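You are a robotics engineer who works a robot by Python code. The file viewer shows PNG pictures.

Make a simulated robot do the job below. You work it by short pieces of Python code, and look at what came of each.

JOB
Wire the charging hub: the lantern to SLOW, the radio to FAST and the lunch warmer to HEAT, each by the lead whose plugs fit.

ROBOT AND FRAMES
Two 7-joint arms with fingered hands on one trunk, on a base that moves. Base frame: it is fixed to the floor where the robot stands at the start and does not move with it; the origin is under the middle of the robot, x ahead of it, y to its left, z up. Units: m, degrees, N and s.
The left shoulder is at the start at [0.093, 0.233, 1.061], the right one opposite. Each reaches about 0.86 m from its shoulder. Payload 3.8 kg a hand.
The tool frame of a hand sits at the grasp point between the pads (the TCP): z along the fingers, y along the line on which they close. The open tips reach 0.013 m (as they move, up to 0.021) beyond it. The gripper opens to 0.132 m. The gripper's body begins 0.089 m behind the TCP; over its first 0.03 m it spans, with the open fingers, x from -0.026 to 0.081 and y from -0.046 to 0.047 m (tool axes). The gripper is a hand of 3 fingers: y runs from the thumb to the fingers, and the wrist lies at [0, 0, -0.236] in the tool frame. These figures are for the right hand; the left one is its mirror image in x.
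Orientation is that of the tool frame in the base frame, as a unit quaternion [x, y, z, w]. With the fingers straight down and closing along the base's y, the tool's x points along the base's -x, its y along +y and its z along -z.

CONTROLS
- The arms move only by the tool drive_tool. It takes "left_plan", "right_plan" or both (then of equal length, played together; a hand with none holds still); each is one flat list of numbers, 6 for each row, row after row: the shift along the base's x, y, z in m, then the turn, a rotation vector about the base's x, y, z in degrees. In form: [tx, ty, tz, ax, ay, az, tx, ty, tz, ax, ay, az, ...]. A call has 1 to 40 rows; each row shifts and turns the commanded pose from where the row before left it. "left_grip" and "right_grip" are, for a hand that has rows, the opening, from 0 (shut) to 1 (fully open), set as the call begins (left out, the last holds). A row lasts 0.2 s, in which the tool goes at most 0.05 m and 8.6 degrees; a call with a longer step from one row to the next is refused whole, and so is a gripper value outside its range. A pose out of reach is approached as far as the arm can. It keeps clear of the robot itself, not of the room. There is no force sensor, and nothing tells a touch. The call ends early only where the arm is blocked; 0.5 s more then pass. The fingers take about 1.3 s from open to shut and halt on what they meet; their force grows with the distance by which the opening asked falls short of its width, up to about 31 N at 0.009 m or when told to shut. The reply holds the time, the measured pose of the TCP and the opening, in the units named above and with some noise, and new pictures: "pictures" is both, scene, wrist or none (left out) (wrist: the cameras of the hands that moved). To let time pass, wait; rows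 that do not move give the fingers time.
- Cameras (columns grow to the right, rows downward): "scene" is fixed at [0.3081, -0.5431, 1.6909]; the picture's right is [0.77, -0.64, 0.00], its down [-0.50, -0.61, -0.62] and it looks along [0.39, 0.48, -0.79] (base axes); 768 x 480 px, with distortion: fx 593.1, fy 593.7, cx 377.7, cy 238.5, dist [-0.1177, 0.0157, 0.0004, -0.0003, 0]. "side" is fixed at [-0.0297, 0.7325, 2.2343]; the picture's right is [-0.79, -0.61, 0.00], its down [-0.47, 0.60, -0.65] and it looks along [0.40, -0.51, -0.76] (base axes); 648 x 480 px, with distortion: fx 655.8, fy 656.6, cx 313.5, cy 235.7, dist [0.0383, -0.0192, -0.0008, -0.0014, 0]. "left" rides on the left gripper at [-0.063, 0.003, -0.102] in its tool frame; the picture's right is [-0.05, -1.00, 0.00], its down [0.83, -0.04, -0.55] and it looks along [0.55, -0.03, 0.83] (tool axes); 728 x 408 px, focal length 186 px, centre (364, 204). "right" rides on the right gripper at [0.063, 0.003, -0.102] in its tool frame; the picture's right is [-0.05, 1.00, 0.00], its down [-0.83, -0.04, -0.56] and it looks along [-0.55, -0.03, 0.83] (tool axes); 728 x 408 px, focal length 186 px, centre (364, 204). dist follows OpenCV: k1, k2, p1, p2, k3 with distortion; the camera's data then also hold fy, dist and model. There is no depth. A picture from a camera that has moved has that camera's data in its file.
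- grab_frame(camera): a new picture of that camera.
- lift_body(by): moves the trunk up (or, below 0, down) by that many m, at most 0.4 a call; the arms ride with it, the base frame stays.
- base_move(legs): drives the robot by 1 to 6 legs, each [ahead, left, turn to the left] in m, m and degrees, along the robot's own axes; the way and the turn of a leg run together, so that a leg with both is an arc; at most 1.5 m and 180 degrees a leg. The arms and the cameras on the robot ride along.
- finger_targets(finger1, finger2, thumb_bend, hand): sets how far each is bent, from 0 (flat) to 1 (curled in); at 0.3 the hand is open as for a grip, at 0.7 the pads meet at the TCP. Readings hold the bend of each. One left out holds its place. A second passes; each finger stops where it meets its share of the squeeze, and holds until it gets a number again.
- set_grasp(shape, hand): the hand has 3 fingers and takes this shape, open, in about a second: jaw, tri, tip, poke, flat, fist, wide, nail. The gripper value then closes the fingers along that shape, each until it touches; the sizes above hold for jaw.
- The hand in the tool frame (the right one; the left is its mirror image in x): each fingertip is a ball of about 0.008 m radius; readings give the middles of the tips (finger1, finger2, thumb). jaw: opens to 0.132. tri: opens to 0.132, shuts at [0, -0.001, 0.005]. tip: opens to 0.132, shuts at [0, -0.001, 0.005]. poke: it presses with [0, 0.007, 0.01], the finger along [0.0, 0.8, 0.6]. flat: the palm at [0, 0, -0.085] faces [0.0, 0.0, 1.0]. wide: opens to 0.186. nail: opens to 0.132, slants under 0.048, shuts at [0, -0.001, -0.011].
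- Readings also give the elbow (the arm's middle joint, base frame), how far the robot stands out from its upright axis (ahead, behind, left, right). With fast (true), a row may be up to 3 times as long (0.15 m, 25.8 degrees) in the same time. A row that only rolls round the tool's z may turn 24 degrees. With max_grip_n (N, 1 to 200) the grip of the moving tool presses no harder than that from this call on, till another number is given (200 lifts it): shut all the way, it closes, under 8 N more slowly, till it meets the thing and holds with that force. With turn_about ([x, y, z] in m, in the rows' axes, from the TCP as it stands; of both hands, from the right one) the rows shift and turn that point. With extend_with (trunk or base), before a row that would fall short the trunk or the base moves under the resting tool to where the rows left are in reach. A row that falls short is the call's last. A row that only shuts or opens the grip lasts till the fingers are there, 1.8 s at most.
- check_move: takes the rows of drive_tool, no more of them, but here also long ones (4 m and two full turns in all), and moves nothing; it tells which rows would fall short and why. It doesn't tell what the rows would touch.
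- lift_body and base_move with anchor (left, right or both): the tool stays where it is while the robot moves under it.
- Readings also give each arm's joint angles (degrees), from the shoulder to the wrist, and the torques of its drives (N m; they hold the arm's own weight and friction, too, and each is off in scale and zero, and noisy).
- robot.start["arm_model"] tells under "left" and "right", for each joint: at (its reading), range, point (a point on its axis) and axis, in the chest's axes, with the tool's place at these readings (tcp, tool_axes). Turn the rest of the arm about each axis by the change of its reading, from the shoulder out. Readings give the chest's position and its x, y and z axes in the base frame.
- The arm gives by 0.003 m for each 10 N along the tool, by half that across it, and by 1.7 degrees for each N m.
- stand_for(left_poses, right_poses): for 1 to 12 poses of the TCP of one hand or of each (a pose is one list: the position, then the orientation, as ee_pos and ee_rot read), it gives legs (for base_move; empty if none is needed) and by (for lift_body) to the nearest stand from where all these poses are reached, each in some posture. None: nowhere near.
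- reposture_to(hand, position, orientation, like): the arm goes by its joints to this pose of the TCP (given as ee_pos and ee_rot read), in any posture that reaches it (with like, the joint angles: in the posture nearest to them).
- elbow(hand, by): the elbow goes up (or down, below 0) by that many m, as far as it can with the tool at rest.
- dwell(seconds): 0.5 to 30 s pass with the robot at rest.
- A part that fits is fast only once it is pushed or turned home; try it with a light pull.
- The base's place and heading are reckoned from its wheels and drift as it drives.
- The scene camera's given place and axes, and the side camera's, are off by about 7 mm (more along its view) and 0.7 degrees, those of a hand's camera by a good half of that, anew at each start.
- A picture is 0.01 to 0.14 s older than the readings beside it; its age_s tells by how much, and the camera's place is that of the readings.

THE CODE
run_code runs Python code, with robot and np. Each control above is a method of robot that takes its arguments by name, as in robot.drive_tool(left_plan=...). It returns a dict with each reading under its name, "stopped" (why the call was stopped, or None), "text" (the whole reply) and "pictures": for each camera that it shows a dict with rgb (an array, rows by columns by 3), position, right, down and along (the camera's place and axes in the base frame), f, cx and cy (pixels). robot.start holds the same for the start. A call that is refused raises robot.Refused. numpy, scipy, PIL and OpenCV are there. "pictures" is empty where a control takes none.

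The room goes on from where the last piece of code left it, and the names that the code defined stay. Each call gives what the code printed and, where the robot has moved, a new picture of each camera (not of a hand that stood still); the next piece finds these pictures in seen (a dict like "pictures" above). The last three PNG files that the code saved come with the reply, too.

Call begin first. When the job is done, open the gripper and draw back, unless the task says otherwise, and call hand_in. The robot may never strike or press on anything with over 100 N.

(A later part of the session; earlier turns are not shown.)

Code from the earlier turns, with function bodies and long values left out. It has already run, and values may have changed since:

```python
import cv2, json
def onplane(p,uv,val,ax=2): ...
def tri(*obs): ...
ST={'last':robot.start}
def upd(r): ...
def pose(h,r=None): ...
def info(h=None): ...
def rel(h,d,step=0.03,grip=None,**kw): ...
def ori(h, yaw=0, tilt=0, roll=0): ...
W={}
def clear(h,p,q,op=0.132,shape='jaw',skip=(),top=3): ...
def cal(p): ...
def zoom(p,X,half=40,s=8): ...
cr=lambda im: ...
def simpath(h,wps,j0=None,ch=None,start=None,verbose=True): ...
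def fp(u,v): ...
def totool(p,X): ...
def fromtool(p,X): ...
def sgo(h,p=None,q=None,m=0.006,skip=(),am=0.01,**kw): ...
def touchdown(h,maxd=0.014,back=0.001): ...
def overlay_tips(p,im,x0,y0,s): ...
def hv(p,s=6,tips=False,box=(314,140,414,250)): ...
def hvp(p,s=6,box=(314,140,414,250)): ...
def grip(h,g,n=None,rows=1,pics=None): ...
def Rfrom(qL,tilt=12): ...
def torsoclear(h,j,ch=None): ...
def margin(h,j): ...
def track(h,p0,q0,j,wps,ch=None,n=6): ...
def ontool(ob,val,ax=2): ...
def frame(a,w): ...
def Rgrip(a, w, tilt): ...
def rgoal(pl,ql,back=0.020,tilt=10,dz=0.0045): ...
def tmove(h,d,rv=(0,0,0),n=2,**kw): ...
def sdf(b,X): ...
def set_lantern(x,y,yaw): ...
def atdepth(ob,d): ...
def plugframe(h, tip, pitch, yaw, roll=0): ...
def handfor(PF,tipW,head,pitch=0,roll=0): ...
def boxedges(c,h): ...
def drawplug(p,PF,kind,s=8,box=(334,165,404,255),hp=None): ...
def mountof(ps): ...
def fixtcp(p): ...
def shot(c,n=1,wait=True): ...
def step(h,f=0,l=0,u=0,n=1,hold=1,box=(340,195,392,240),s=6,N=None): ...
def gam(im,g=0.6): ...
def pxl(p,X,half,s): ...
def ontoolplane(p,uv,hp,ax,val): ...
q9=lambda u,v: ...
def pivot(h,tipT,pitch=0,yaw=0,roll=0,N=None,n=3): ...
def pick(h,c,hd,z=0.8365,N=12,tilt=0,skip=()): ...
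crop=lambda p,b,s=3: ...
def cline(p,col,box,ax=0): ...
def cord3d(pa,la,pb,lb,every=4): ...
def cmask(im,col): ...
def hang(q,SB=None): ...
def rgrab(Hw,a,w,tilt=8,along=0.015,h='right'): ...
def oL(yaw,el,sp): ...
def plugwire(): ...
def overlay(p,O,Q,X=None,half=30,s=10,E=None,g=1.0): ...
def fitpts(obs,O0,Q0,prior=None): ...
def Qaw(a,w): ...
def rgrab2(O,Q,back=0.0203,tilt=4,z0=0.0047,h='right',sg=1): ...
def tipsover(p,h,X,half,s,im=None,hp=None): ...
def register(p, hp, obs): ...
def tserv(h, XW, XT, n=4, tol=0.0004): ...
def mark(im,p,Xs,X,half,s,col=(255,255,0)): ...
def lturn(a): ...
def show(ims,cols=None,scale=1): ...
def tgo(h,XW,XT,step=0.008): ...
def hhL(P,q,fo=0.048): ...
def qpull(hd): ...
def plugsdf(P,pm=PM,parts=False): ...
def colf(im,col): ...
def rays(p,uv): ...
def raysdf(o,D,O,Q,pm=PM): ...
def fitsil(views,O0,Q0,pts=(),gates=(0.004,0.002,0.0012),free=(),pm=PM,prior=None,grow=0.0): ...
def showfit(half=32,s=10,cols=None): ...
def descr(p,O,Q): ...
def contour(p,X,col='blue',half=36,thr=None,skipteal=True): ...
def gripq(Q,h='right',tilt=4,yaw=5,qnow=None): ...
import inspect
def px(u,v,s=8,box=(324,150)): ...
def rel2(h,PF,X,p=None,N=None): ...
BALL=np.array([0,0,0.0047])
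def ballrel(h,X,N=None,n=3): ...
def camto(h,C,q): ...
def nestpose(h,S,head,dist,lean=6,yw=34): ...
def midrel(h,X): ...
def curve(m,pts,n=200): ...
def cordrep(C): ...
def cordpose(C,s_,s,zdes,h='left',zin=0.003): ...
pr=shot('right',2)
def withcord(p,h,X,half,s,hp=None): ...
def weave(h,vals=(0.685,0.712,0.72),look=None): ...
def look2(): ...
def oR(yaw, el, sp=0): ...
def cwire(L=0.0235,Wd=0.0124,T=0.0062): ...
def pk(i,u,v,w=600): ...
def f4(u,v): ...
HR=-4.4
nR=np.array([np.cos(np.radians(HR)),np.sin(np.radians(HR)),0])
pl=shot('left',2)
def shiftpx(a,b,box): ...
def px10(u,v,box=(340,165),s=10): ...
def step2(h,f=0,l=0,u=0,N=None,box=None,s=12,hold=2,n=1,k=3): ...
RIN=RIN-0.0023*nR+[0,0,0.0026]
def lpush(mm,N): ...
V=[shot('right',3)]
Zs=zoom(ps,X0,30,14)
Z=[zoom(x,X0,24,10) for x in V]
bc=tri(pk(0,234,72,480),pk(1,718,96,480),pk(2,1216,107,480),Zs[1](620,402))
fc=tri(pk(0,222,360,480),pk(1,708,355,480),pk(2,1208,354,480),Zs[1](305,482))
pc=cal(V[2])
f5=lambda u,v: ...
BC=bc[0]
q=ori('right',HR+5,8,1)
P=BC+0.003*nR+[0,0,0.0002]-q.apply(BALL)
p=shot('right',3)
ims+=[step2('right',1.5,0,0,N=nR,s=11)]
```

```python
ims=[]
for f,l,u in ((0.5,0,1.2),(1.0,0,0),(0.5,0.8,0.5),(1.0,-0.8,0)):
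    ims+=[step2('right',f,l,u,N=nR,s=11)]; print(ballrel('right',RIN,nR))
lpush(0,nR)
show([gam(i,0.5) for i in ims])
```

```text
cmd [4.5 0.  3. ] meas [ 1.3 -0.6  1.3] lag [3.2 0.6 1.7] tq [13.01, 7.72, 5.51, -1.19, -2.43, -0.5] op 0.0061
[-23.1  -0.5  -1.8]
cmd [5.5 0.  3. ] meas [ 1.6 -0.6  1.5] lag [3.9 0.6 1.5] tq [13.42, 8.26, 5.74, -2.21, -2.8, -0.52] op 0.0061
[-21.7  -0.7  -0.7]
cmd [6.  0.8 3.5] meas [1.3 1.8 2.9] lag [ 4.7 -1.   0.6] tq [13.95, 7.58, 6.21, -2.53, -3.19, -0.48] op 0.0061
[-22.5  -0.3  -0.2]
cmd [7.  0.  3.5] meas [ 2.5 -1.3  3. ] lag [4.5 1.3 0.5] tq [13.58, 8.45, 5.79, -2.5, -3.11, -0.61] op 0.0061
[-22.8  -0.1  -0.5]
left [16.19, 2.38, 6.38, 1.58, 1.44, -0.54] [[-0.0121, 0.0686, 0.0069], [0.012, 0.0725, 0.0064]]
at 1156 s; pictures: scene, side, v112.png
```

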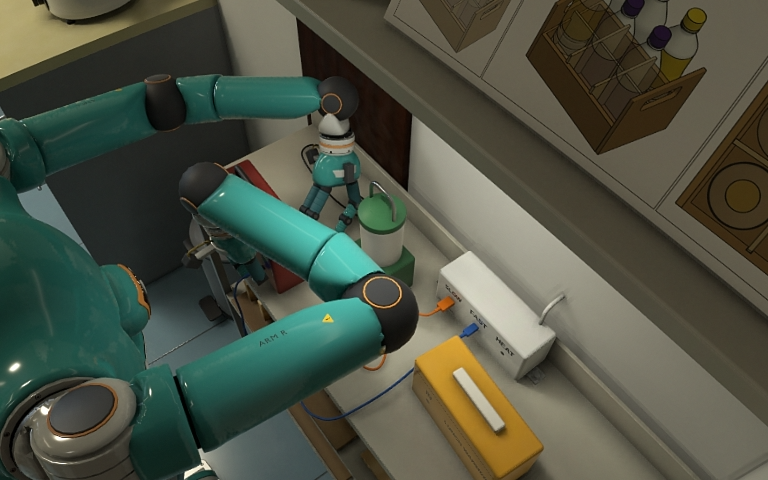

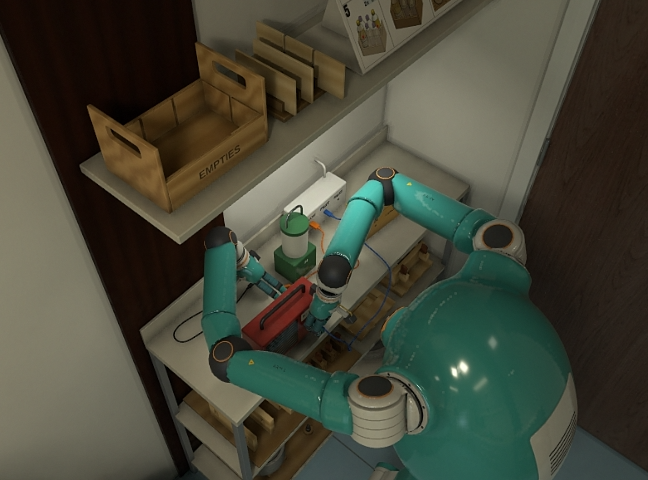

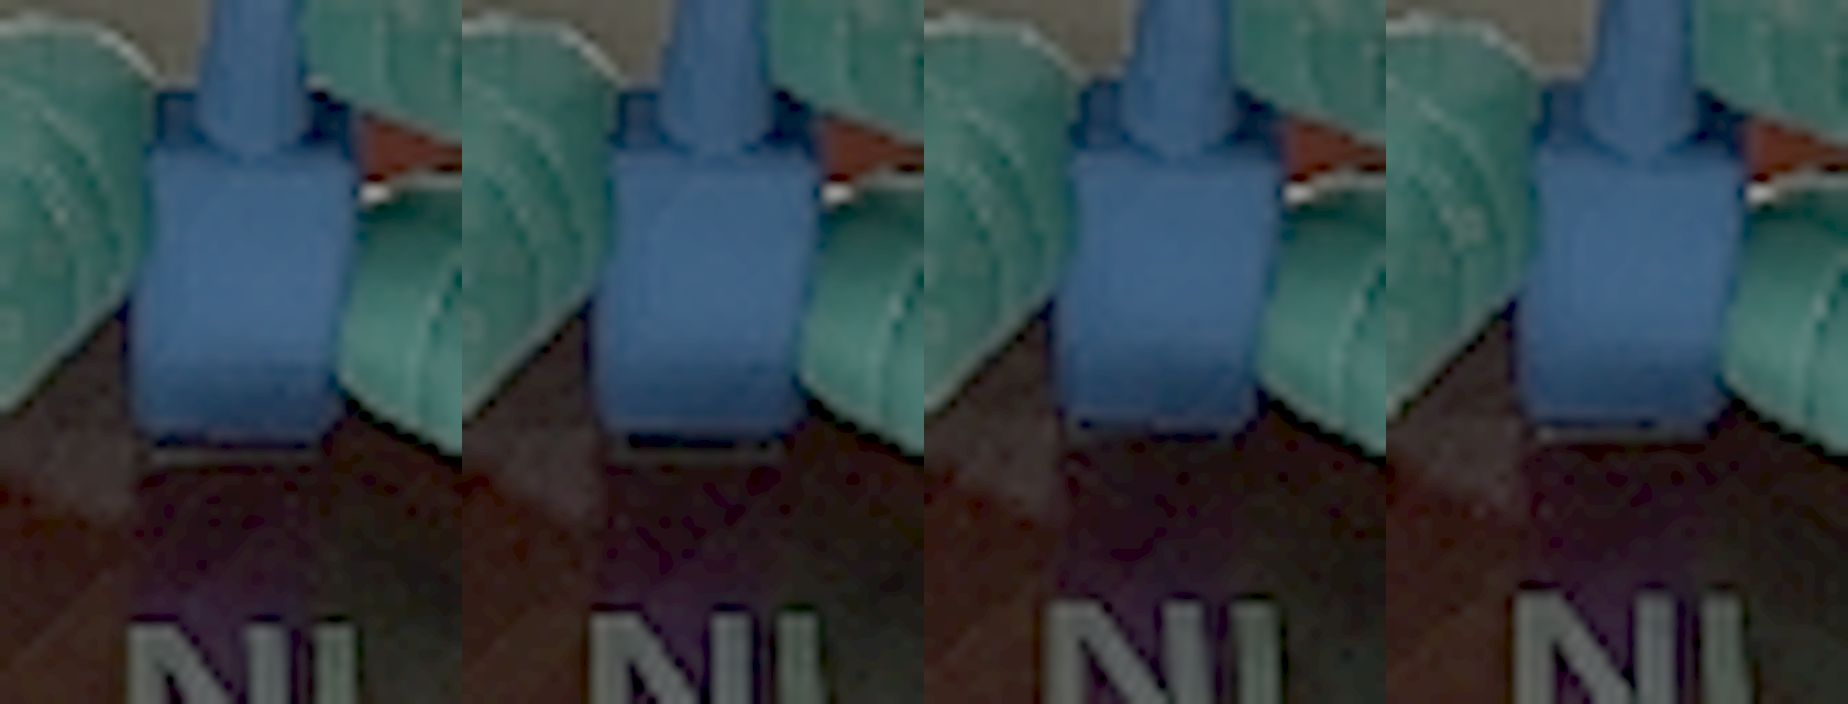

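```python
ims=[]
pivot('right',BALL,pitch=3,N=nR); lpush(1,nR)
for f,l,u in ((0.5,0,0.6),(0.5,0.6,-0.6),(0.5,-1.2,0.6),(0.5,0.6,0.5)):
    ims+=[step2('right',f,l,u,N=nR,s=11)]; print(ballrel('right',RIN,nR))
lpush(0,nR)
show([gam(i,0.5) for i in ims])
```

```text
left [15.66, 1.64, 6.1, 1.64, 1.54, -0.65] [[-0.0121, 0.0686, 0.0069], [0.0126, 0.0719, 0.0056]]
cmd [7.5 0.  4.1] meas [ 4.  -0.9  4.4] lag [ 3.5  0.9 -0.3] tq [13.51, 6.71, 5.43, -1.31, -2.35, -0.54] op 0.0057
[-20.5  -0.1   0.1]
cmd [8.  0.6 3.5] meas [ 4.2 -0.6  4. ] lag [ 3.8  1.2 -0.5] tq [13.23, 6.79, 5.79, -1.88, -2.77, -0.44] op 0.0057
[-20.2   0.2  -0.2]
cmd [ 8.5 -0.6  4.1] meas [ 4.2 -0.2  2.8] lag [ 4.3 -0.4  1.3] tq [13.9, 7.35, 5.67, -1.79, -2.89, -0.69] op 0.0057
[-19.8  -1.    0.5]
cmd [9.  0.  4.6] meas [ 4.5 -0.2  2.8] lag [4.5 0.2 1.8] tq [13.46, 7.82, 5.86, -1.76, -2.68, -0.6] op 0.0057
[-19.6  -1.    0.4]
left [15.63, 2.21, 5.92, 1.77, 1.56, -0.66] [[-0.0121, 0.0686, 0.0069], [0.0126, 0.0719, 0.0056]]
at 1163 s; pictures: scene, right, side, v113.png
```

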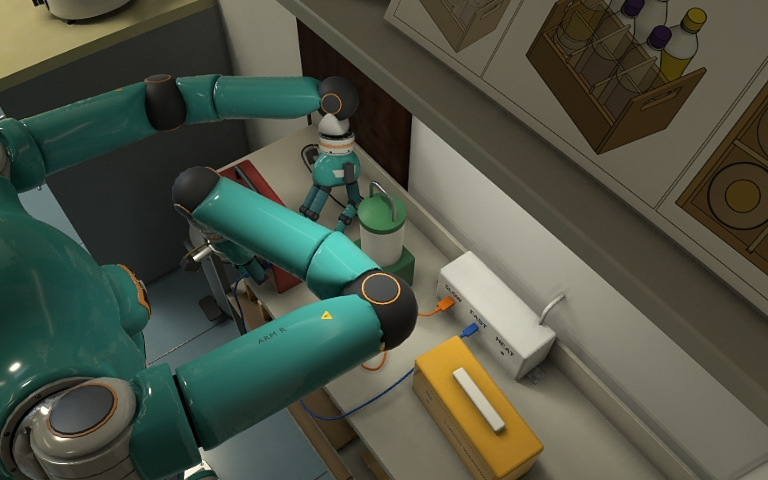

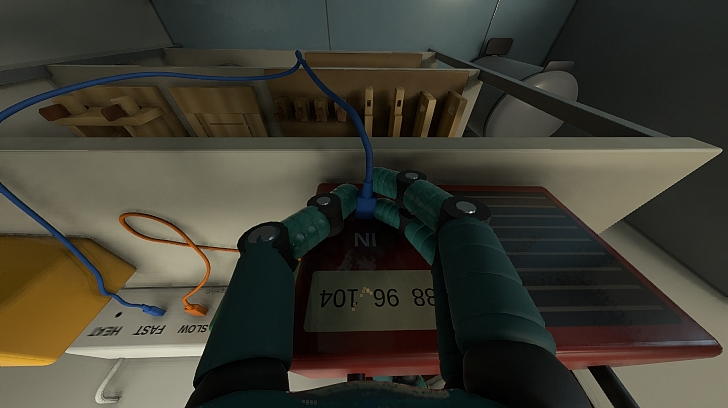

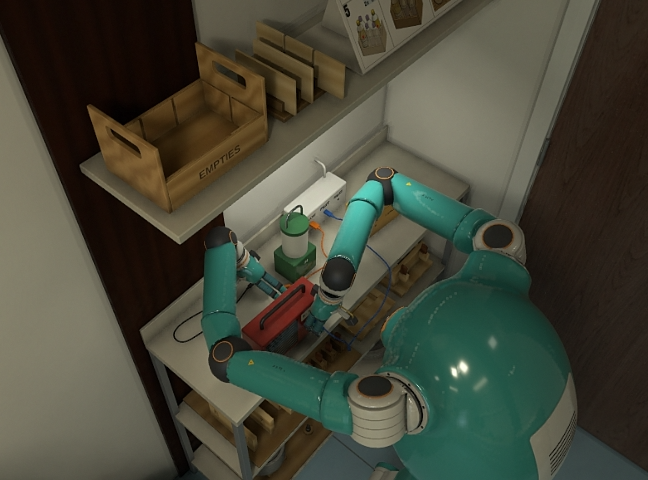

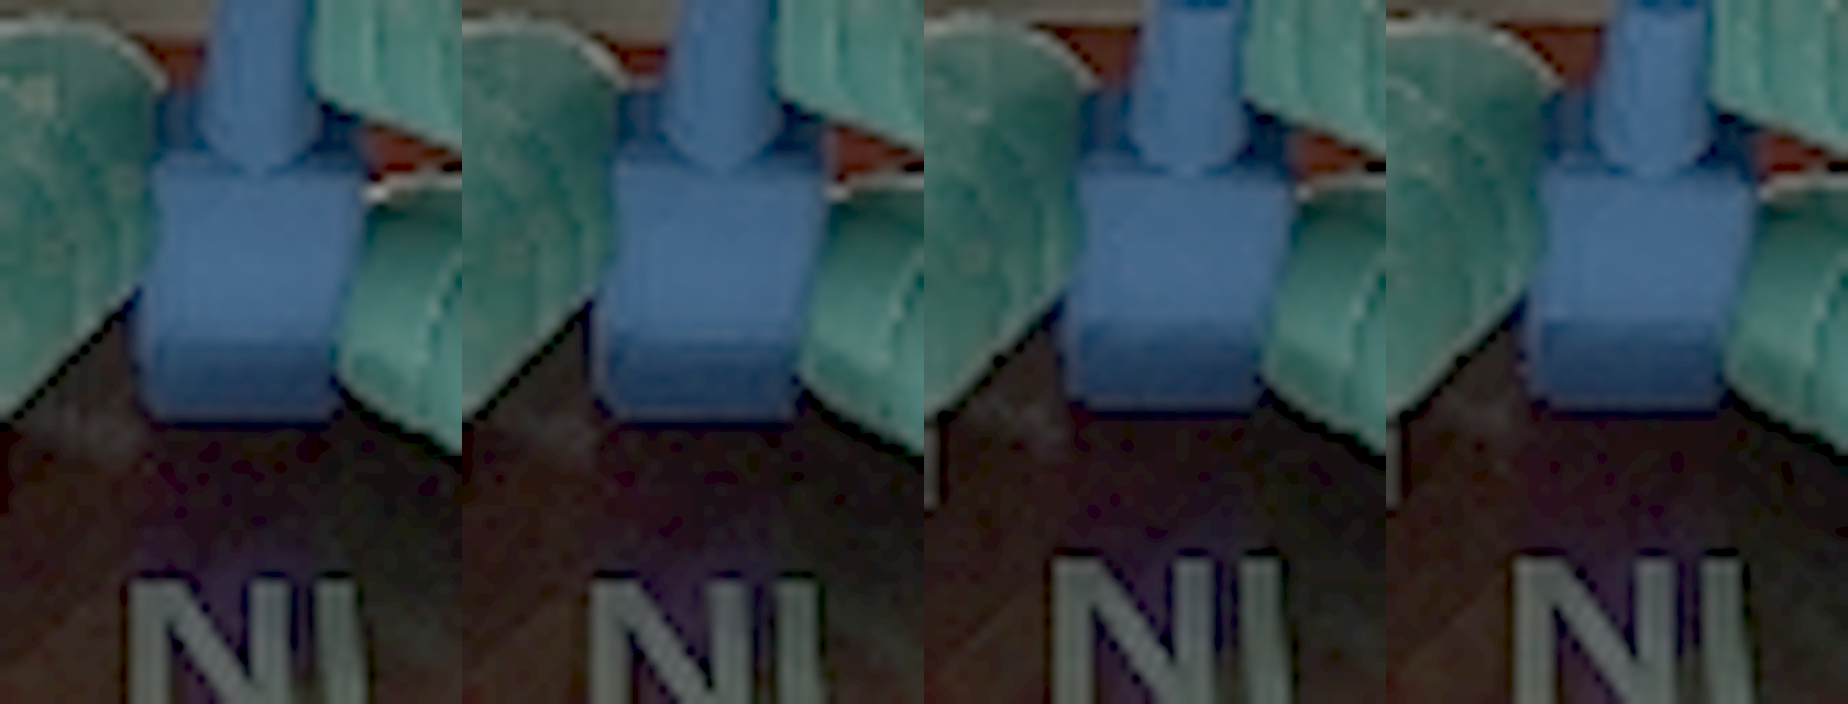

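```python
ims=[step2('right',-1,0,-1.8,N=nR,s=11)]; print(ballrel('right',RIN,nR))
ims+=[step2('right',0,0,-0.7,N=nR,s=11)]
step('right',-2,0,0,N=nR); lpush(-3,nR); ims+=[step2('right',-2.5,0,0,N=nR,s=11)]
grip('right',0.2,12); ims+=[step2('right',0,0,0,N=nR,s=11)]
step('right',-4,0,0,N=nR,n=2)
rel('right',[-0.005,0,0.05],step=0.01)
sgo('right',(0.48,-0.04,0.95),ori('right',20,10),step=0.015)
q=ori('right',85,40); P=camto('right',(0.505,-0.165,0.905),q)
sgo('right',P+[-0.02,-0.01,0.05],q,step=0.015,grip=0.6)
sgo('right',P,q,step=0.012); ps=shot('right',4)
show([gam(i,0.5) for i in ims]); show([gam(zoom(ps,RIN-0.015*nR,30,14)[0],0.6)])
```

```text
cmd [8.  0.  2.8] meas [4.  0.3 3.8] lag [ 4.  -0.3 -1. ] tq [12.63, 7.51, 5.18, -1.32, -2.38, -0.48] op 0.0057
[-20.1  -0.8  -1.5]
cmd [8.  0.  2.1] meas [5.8 0.9 2.1] lag [ 2.2 -0.9 -0. ] tq [12.94, 5.75, 5.4, -1.45, -2.31, -0.28] op 0.0057
cmd [6.  0.  2.1] meas [5.5 0.7 2.5] lag [ 0.5 -0.7 -0.4] tq [12.44, 4.56, 5.54, -0.24, -1.48, -0.22] op 0.0057
left [16.9, 3.63, 6.59, 1.41, 1.04, -0.14] [[-0.0117, 0.0701, 0.0067], [0.0121, 0.0714, 0.0057]]
cmd [3.5 0.  2.1] meas [3.3 0.7 1.4] lag [ 0.2 -0.7  0.7] tq [11.63, 4.34, 4.96, 1.36, -0.4, 0.05] op 0.0057
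grip 0.0277 [[0.012, 0.0209, 0.0052], [-0.0117, 0.0207, 0.0049], [0.0003, -0.0217, 0.0038]] [0.62, 0.62, 0.61]
cmd [3.5 0.  2.1] meas [3.4 0.8 1.5] lag [ 0.1 -0.8  0.6] tq [11.42, 3.95, 4.88, 1.29, -0.31, -0.05] op 0.0277
cmd [-0.5  0.   2.1] meas [-1.   0.3  2.8] lag [ 0.5 -0.3 -0.7] tq [10.69, 4.3, 4.28, 1.54, -0.32, -0.14] op 0.0277
at 1177 s; pictures: scene, right, side, v114.png, v115.png
```

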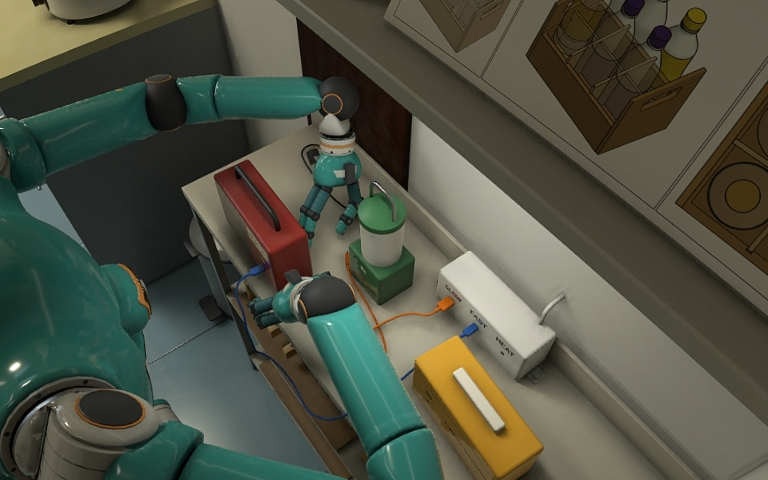

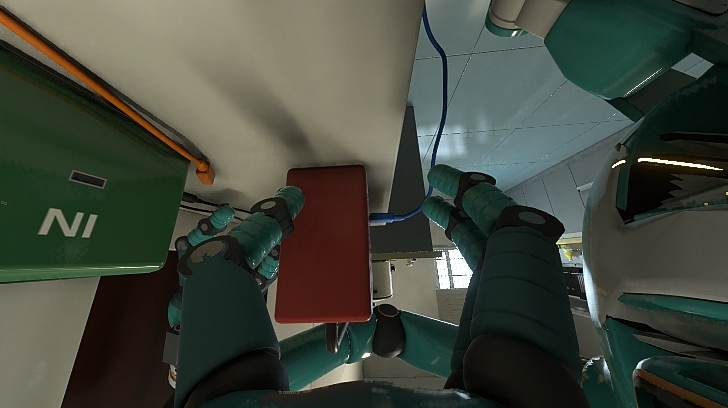

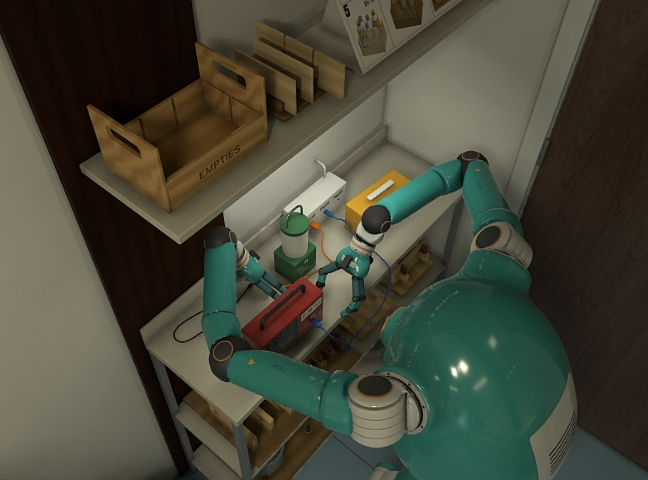

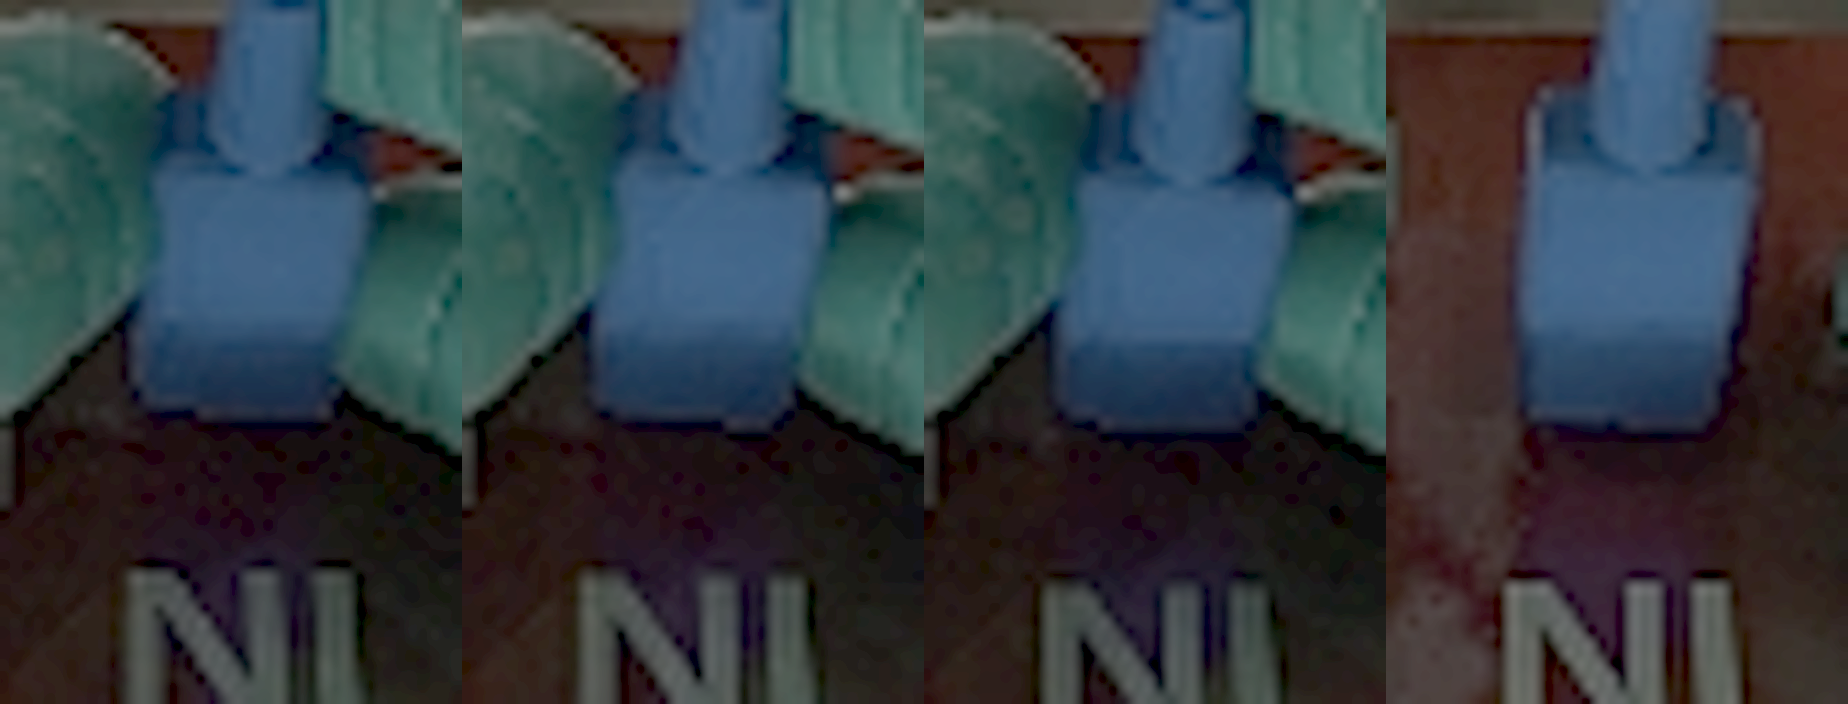

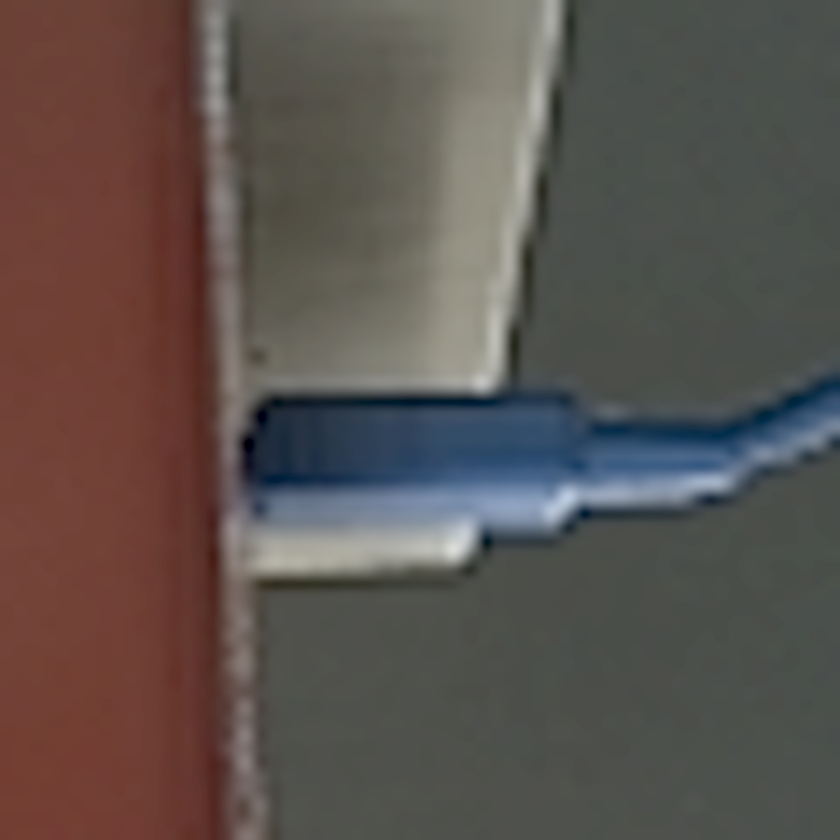

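```python
sgo('right',(0.49,-0.10,0.97),ori('right',60,25),step=0.015)
rel('left',0.012*nR,step=0.005)
ST['last']['left_opening']=0.132
sgo('left',(0.69,0.04,0.96),ori('left',-92,30,-10),step=0.015,m=0.0)
sgo('right',(0.56,-0.17,1.0),ori('right',0,0),step=0.02,grip=0.17)
upd(robot.set_grasp(shape='jaw',hand='left'))
sgo('left',(0.675,0.02,0.95),ori('left',-92,48),step=0.015,grip=0.82)
pl=shot('left',3); pr=shot('right',3); info(); print(W['lbase'],W['ltop'],W['lhandle']); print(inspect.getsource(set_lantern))
show([gam(cv2.resize(pl['rgb'][60:340,224:504],None,fx=3,fy=3,interpolation=cv2.INTER_CUBIC),0.7),gam(cv2.resize(pr['rgb'][20:300,300:580],None,fx=3,fy=3,interpolation=cv2.INTER_CUBIC),0.7)])
```

```text
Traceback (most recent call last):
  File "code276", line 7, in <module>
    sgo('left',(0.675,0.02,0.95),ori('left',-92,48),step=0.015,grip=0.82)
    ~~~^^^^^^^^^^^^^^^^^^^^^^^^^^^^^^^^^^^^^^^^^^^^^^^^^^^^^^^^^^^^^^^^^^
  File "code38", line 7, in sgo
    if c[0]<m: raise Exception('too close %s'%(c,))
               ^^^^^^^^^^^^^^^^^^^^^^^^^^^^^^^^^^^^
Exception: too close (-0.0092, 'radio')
at 1185 s; pictures: scene, right, left, side
```

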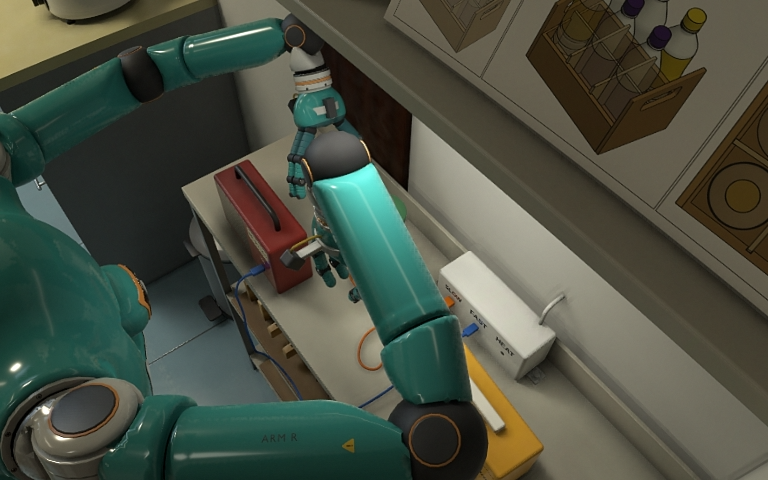

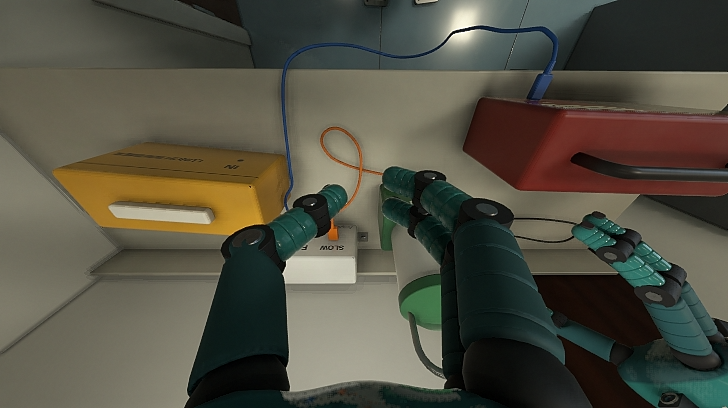

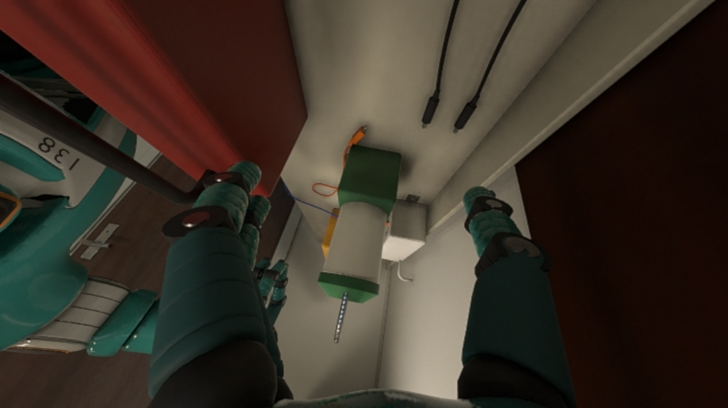

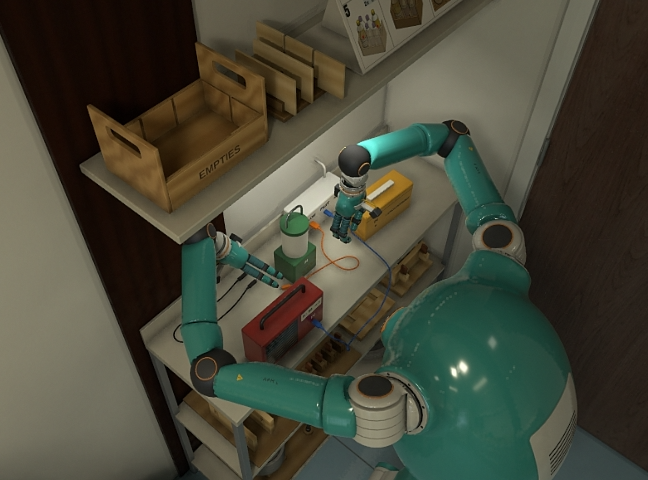

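```python
info()
ps=shot('scene',2); pd=shot('side',2); pl=shot('left',2); pr=shot('right',2)
show([cv2.resize(ps['rgb'],None,fx=2,fy=2,interpolation=cv2.INTER_CUBIC)]); show([cv2.resize(pd['rgb'],None,fx=2,fy=2,interpolation=cv2.INTER_CUBIC)]); show([pl['rgb'],pr['rgb']])
```

```text
left pos [0.6894 0.0412 0.9585] z [-0.1651 -0.4939 -0.8537] y [-0.9845  0.0312  0.1724] open 0.1299 bend [0.3, 0.31, 0.32] 
   j [91.9, 43.6, -45.3, 76.3, 101.7, -91.2, -127.6] elb [0.5108, 0.3476, 1.0778] t 1185.5
right pos [ 0.5582 -0.168   0.9997] z [ 0.006  0.004 -1.   ] y [-0.01    0.9999  0.004 ] open 0.0219 bend [0.63, 0.63, 0.63] 
   j [100.1, 67.5, -53.2, 118.6, 102.7, -102.7, -14.4] elb [0.4614, -0.4414, 1.1635] t 1185.5
at 1188 s; pictures: scene, side, v116.png, v117.png, v118.png
```

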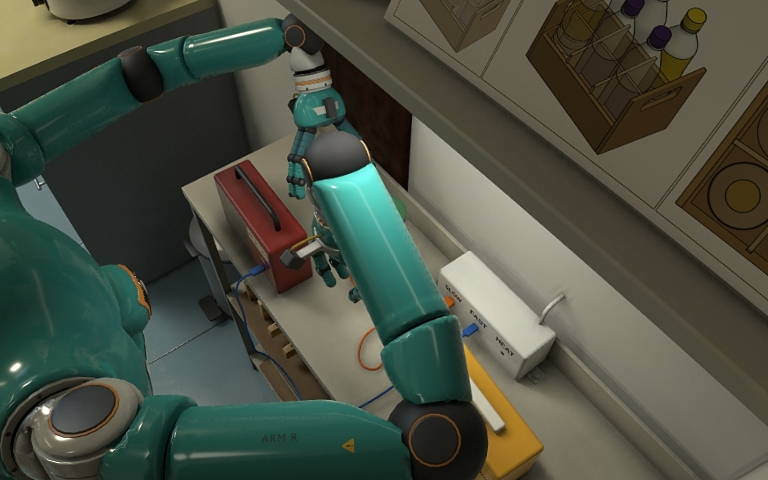

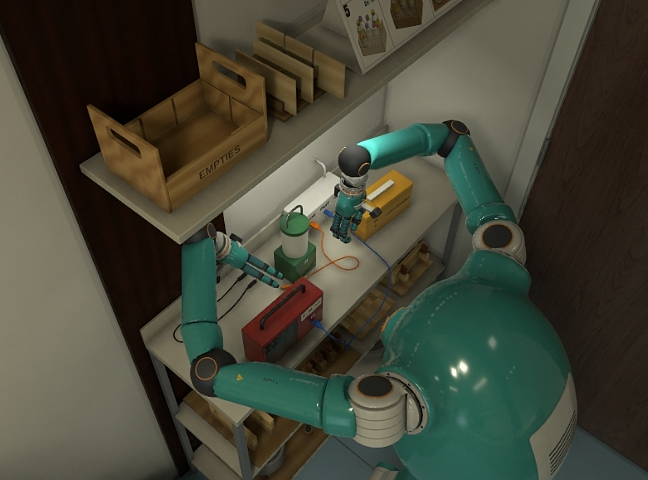

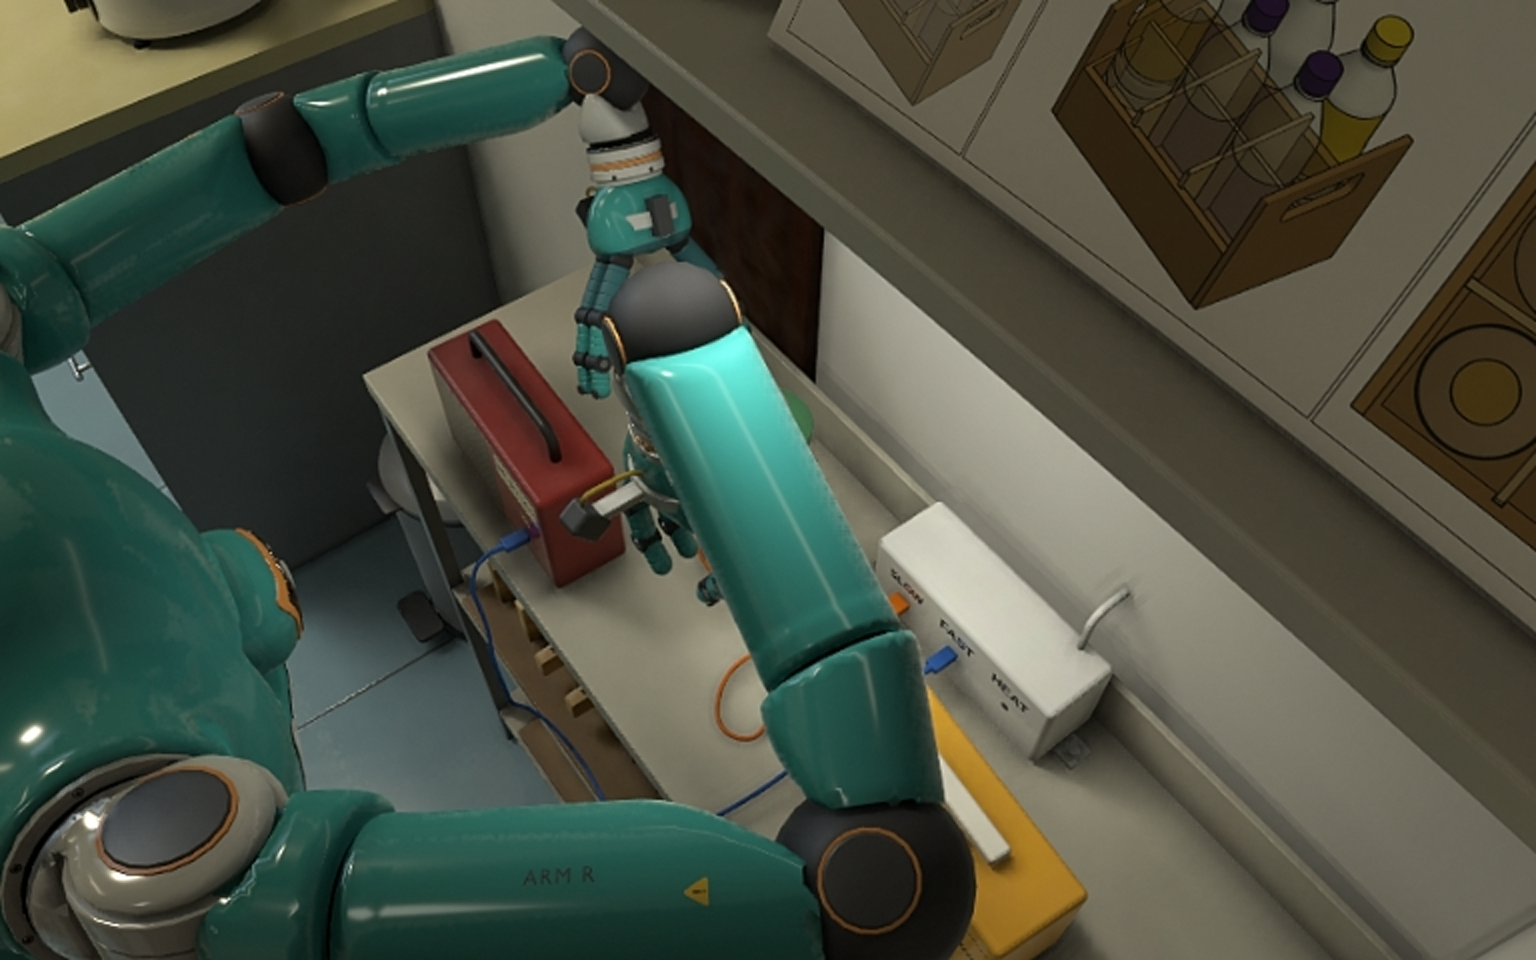

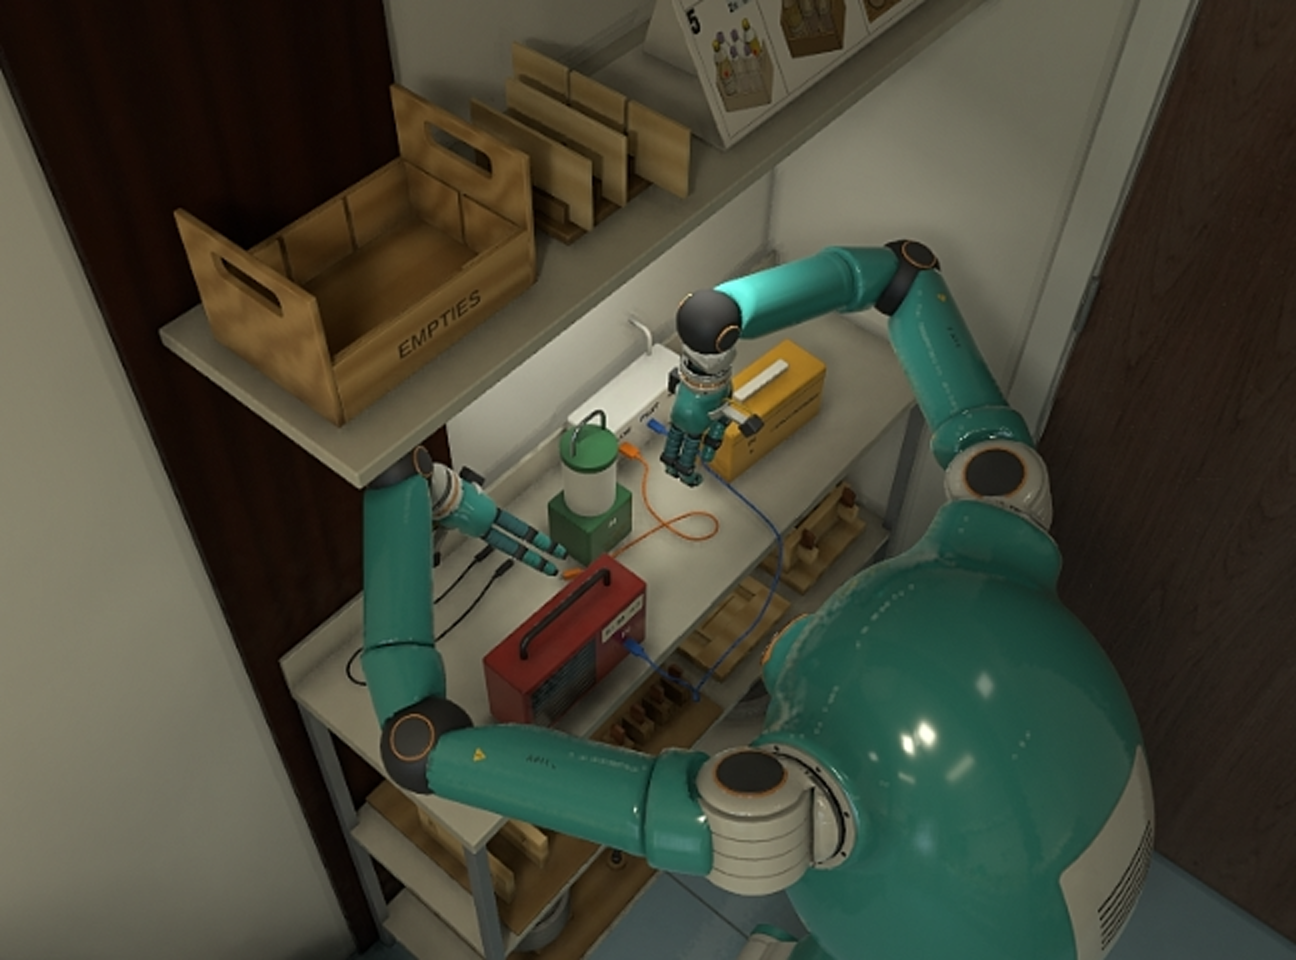

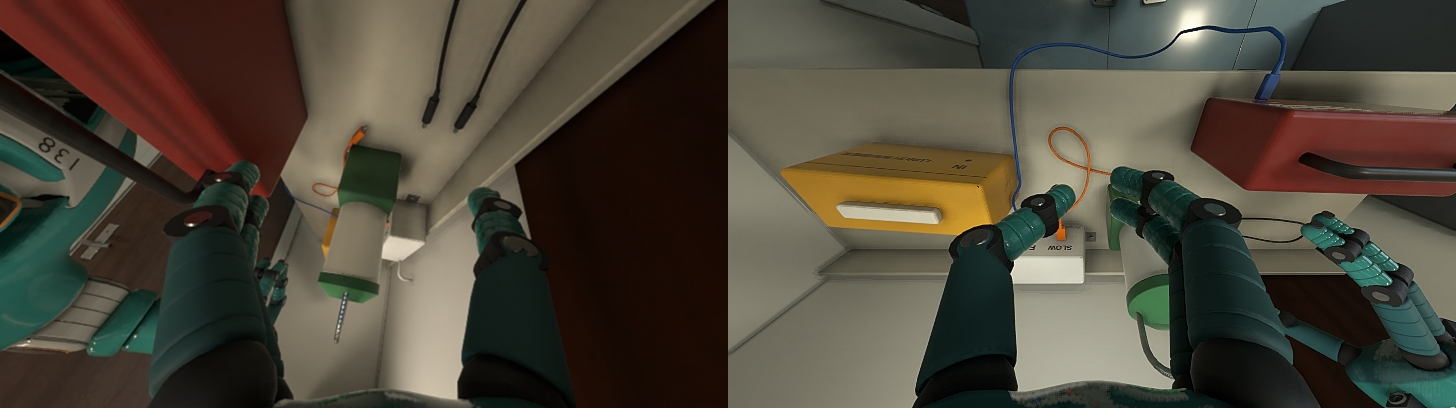

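```python
grip('left',0.82,22)
q=ori('left',-92,48)
print(clear('left',(0.688,-0.02,0.95),q,0.108), clear('left',(0.6805,-0.06,0.912),q,0.108), clear('left',(0.6805,-0.089,0.882),q,0.108))
simpath('left',[((0.688,-0.02,0.95),q),((0.6805,-0.06,0.912),q),((0.6805,-0.089,0.882),q),((0.673,-0.137,0.882),q)])
sgo('left',(0.688,-0.02,0.95),q)
pl=shot('left',2); pd=shot('side',2)
show([cv2.resize(pl['rgb'],None,fx=2,fy=2,interpolation=cv2.INTER_CUBIC)])
info('left')
```

```text
grip 0.1062 [[-0.0122, 0.0622, 0.0059], [0.0119, 0.0618, 0.0052], [-0.0001, -0.0626, 0.0042]] [0.37, 0.38, 0.38]
[(0.0138, 'radio'), (0.0415, 'rhandle'), (0.05, 'ltop')] [(0.0091, 'radio'), (0.0145, 'lbase'), (0.0266, 'ltop')] [(0.0147, 'lbase'), (0.0173, 'radio'), (0.0186, 'ltop')]
left [ 0.688 -0.02   0.95 ] j [  81.   42.  -39.   86.   99.  -72. -131.] err 0.000 arm (0.053, 'wall') hand [(0.0327, 'ltop')] elb [0.49 0.36 1.02]
left [ 0.6805 -0.06    0.912 ] j [  80.   37.  -43.   85.   94.  -67. -130.] err 0.000 arm (0.032, 'rhandle') hand [(-0.0044, 'lbase')] elb [0.49 0.33 1.  ]
left [ 0.6805 -0.089   0.882 ] j [  79.   32.  -45.   82.   92.  -64. -131.] err 0.000 arm (0.004, 'rhandle') hand [(-0.0287, 'lbase')] elb [0.5  0.31 0.99]
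left [ 0.673 -0.137  0.882] j [  82.   27.  -48.   79.   88.  -62. -128.] err 0.000 arm (-0.018, 'rhandle') hand [(-0.0291, 'lbase')] elb [0.5  0.28 0.99]
goto err left [-0.0015 -0.0018  0.0019] 0.24025419471682496
left pos [ 0.6864 -0.0214  0.9516] z [-0.0256 -0.7459 -0.6656] y [-0.9994  0.0342  0.0002] open 0.1062 bend [0.37, 0.38, 0.38] 
   j [80.7, 42.4, -40.0, 86.8, 99.5, -71.0, -131.1] elb [0.493, 0.3609, 1.0232] t 1191.7
at 1192 s; pictures: scene, left, side, v119.png
```

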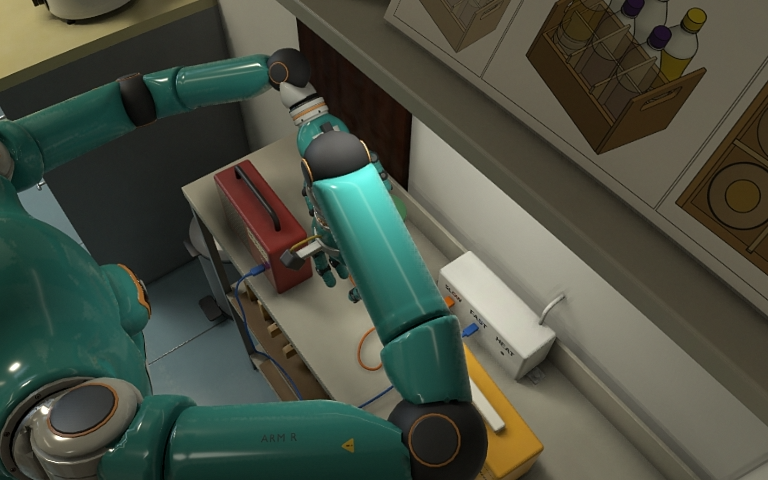

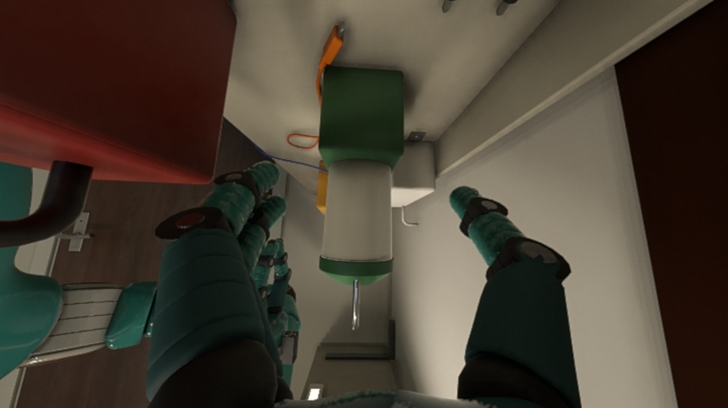

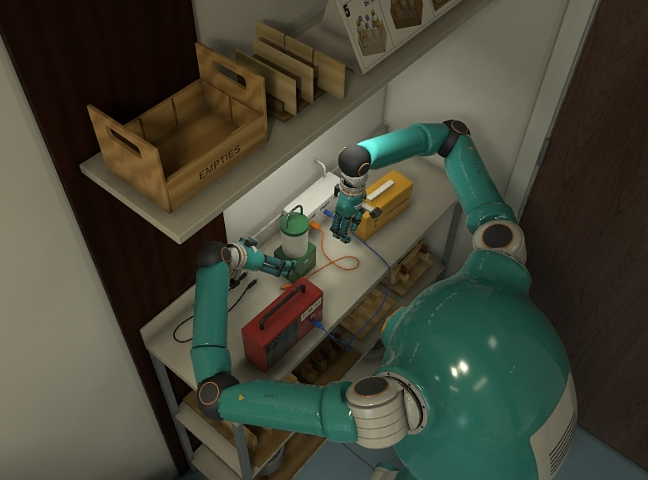

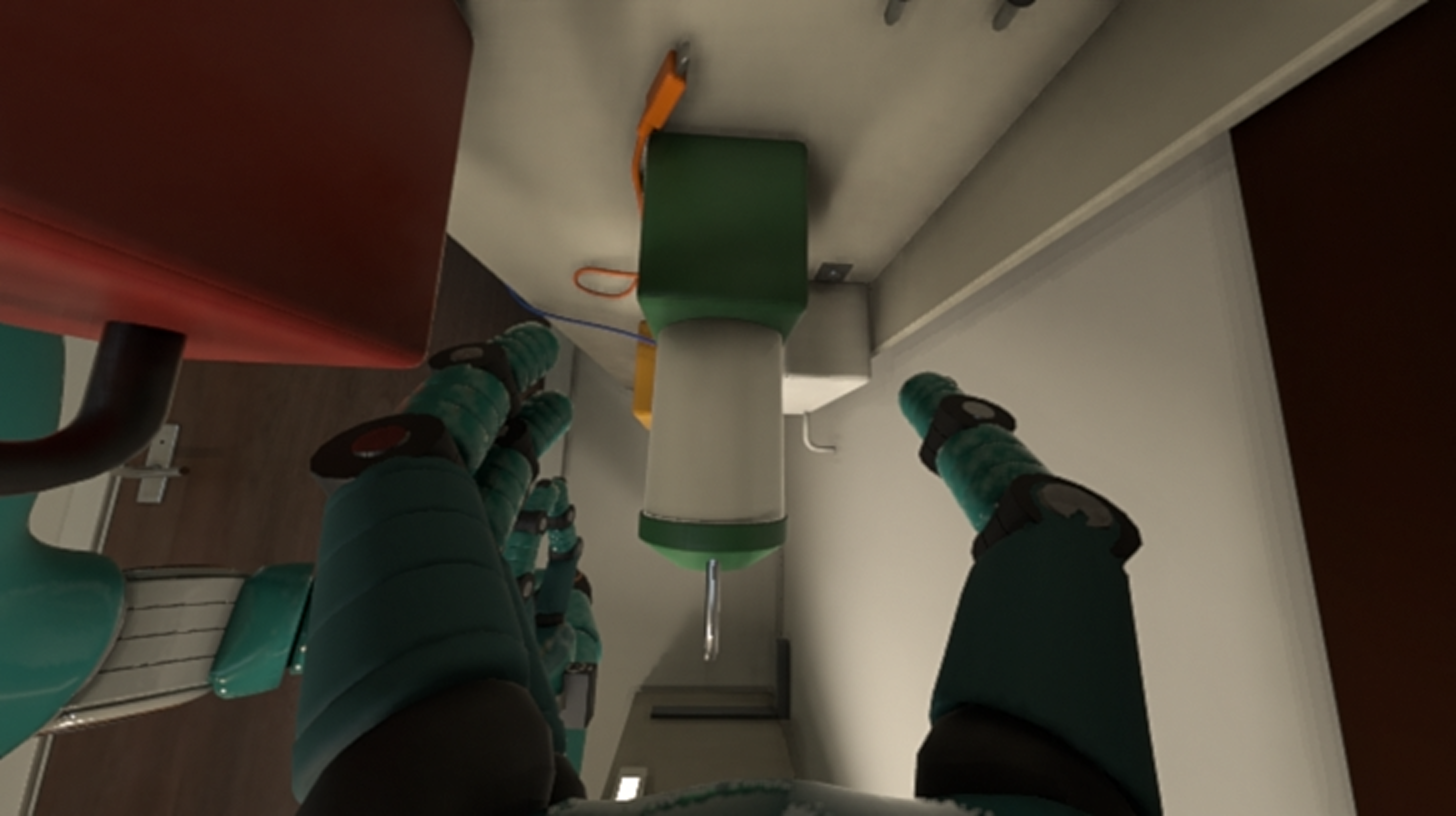

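```python
upd(robot.elbow(hand='left',by=0.10)); info('left')
q=ori('left',-92,48)
simpath('left',[((0.6805,-0.06,0.912),q),((0.6805,-0.089,0.882),q),((0.673,-0.137,0.882),q)])
pl=cal(shot('left',2))
print(onplane(pl,(650/2,133/2),0.8185+0.002),onplane(pl,(806/2,141/2),0.8185+0.002))
print(ST['last']['chest'] if 'chest' in ST['last'] else [k for k in ST['last'] if 'chest' in k])
```

```text
left pos [ 0.6868 -0.0217  0.9514] z [-0.0301 -0.7462 -0.665 ] y [-0.9993  0.0372  0.0035] open 0.1062 bend [0.37, 0.38, 0.38] 
   j [98.3, 53.4, -71.6, 87.3, 124.1, -51.3, -140.1] elb [0.4994, 0.3829, 1.1221] t 1193.2
left [ 0.6805 -0.06    0.912 ] j [  97.   47.  -75.   86.  120.  -46. -138.] err 0.000 arm (0.066, 'rhandle') hand [(-0.0044, 'lbase')] elb [0.51 0.35 1.1 ]
left [ 0.6805 -0.089   0.882 ] j [  96.   42.  -76.   82.  118.  -43. -138.] err 0.000 arm (0.038, 'rhandle') hand [(-0.0287, 'lbase')] elb [0.52 0.33 1.09]
left [ 0.673 -0.137  0.882] j [  99.   35.  -78.   79.  116.  -41. -134.] err 0.000 arm (0.032, 'rhandle') hand [(-0.0291, 'lbase')] elb [0.53 0.29 1.09]
[ 0.6441 -0.061   0.8205] [ 0.7178 -0.0629  0.8205]
['chest position', 'chest axes']
at 1194 s; pictures: scene, side
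```

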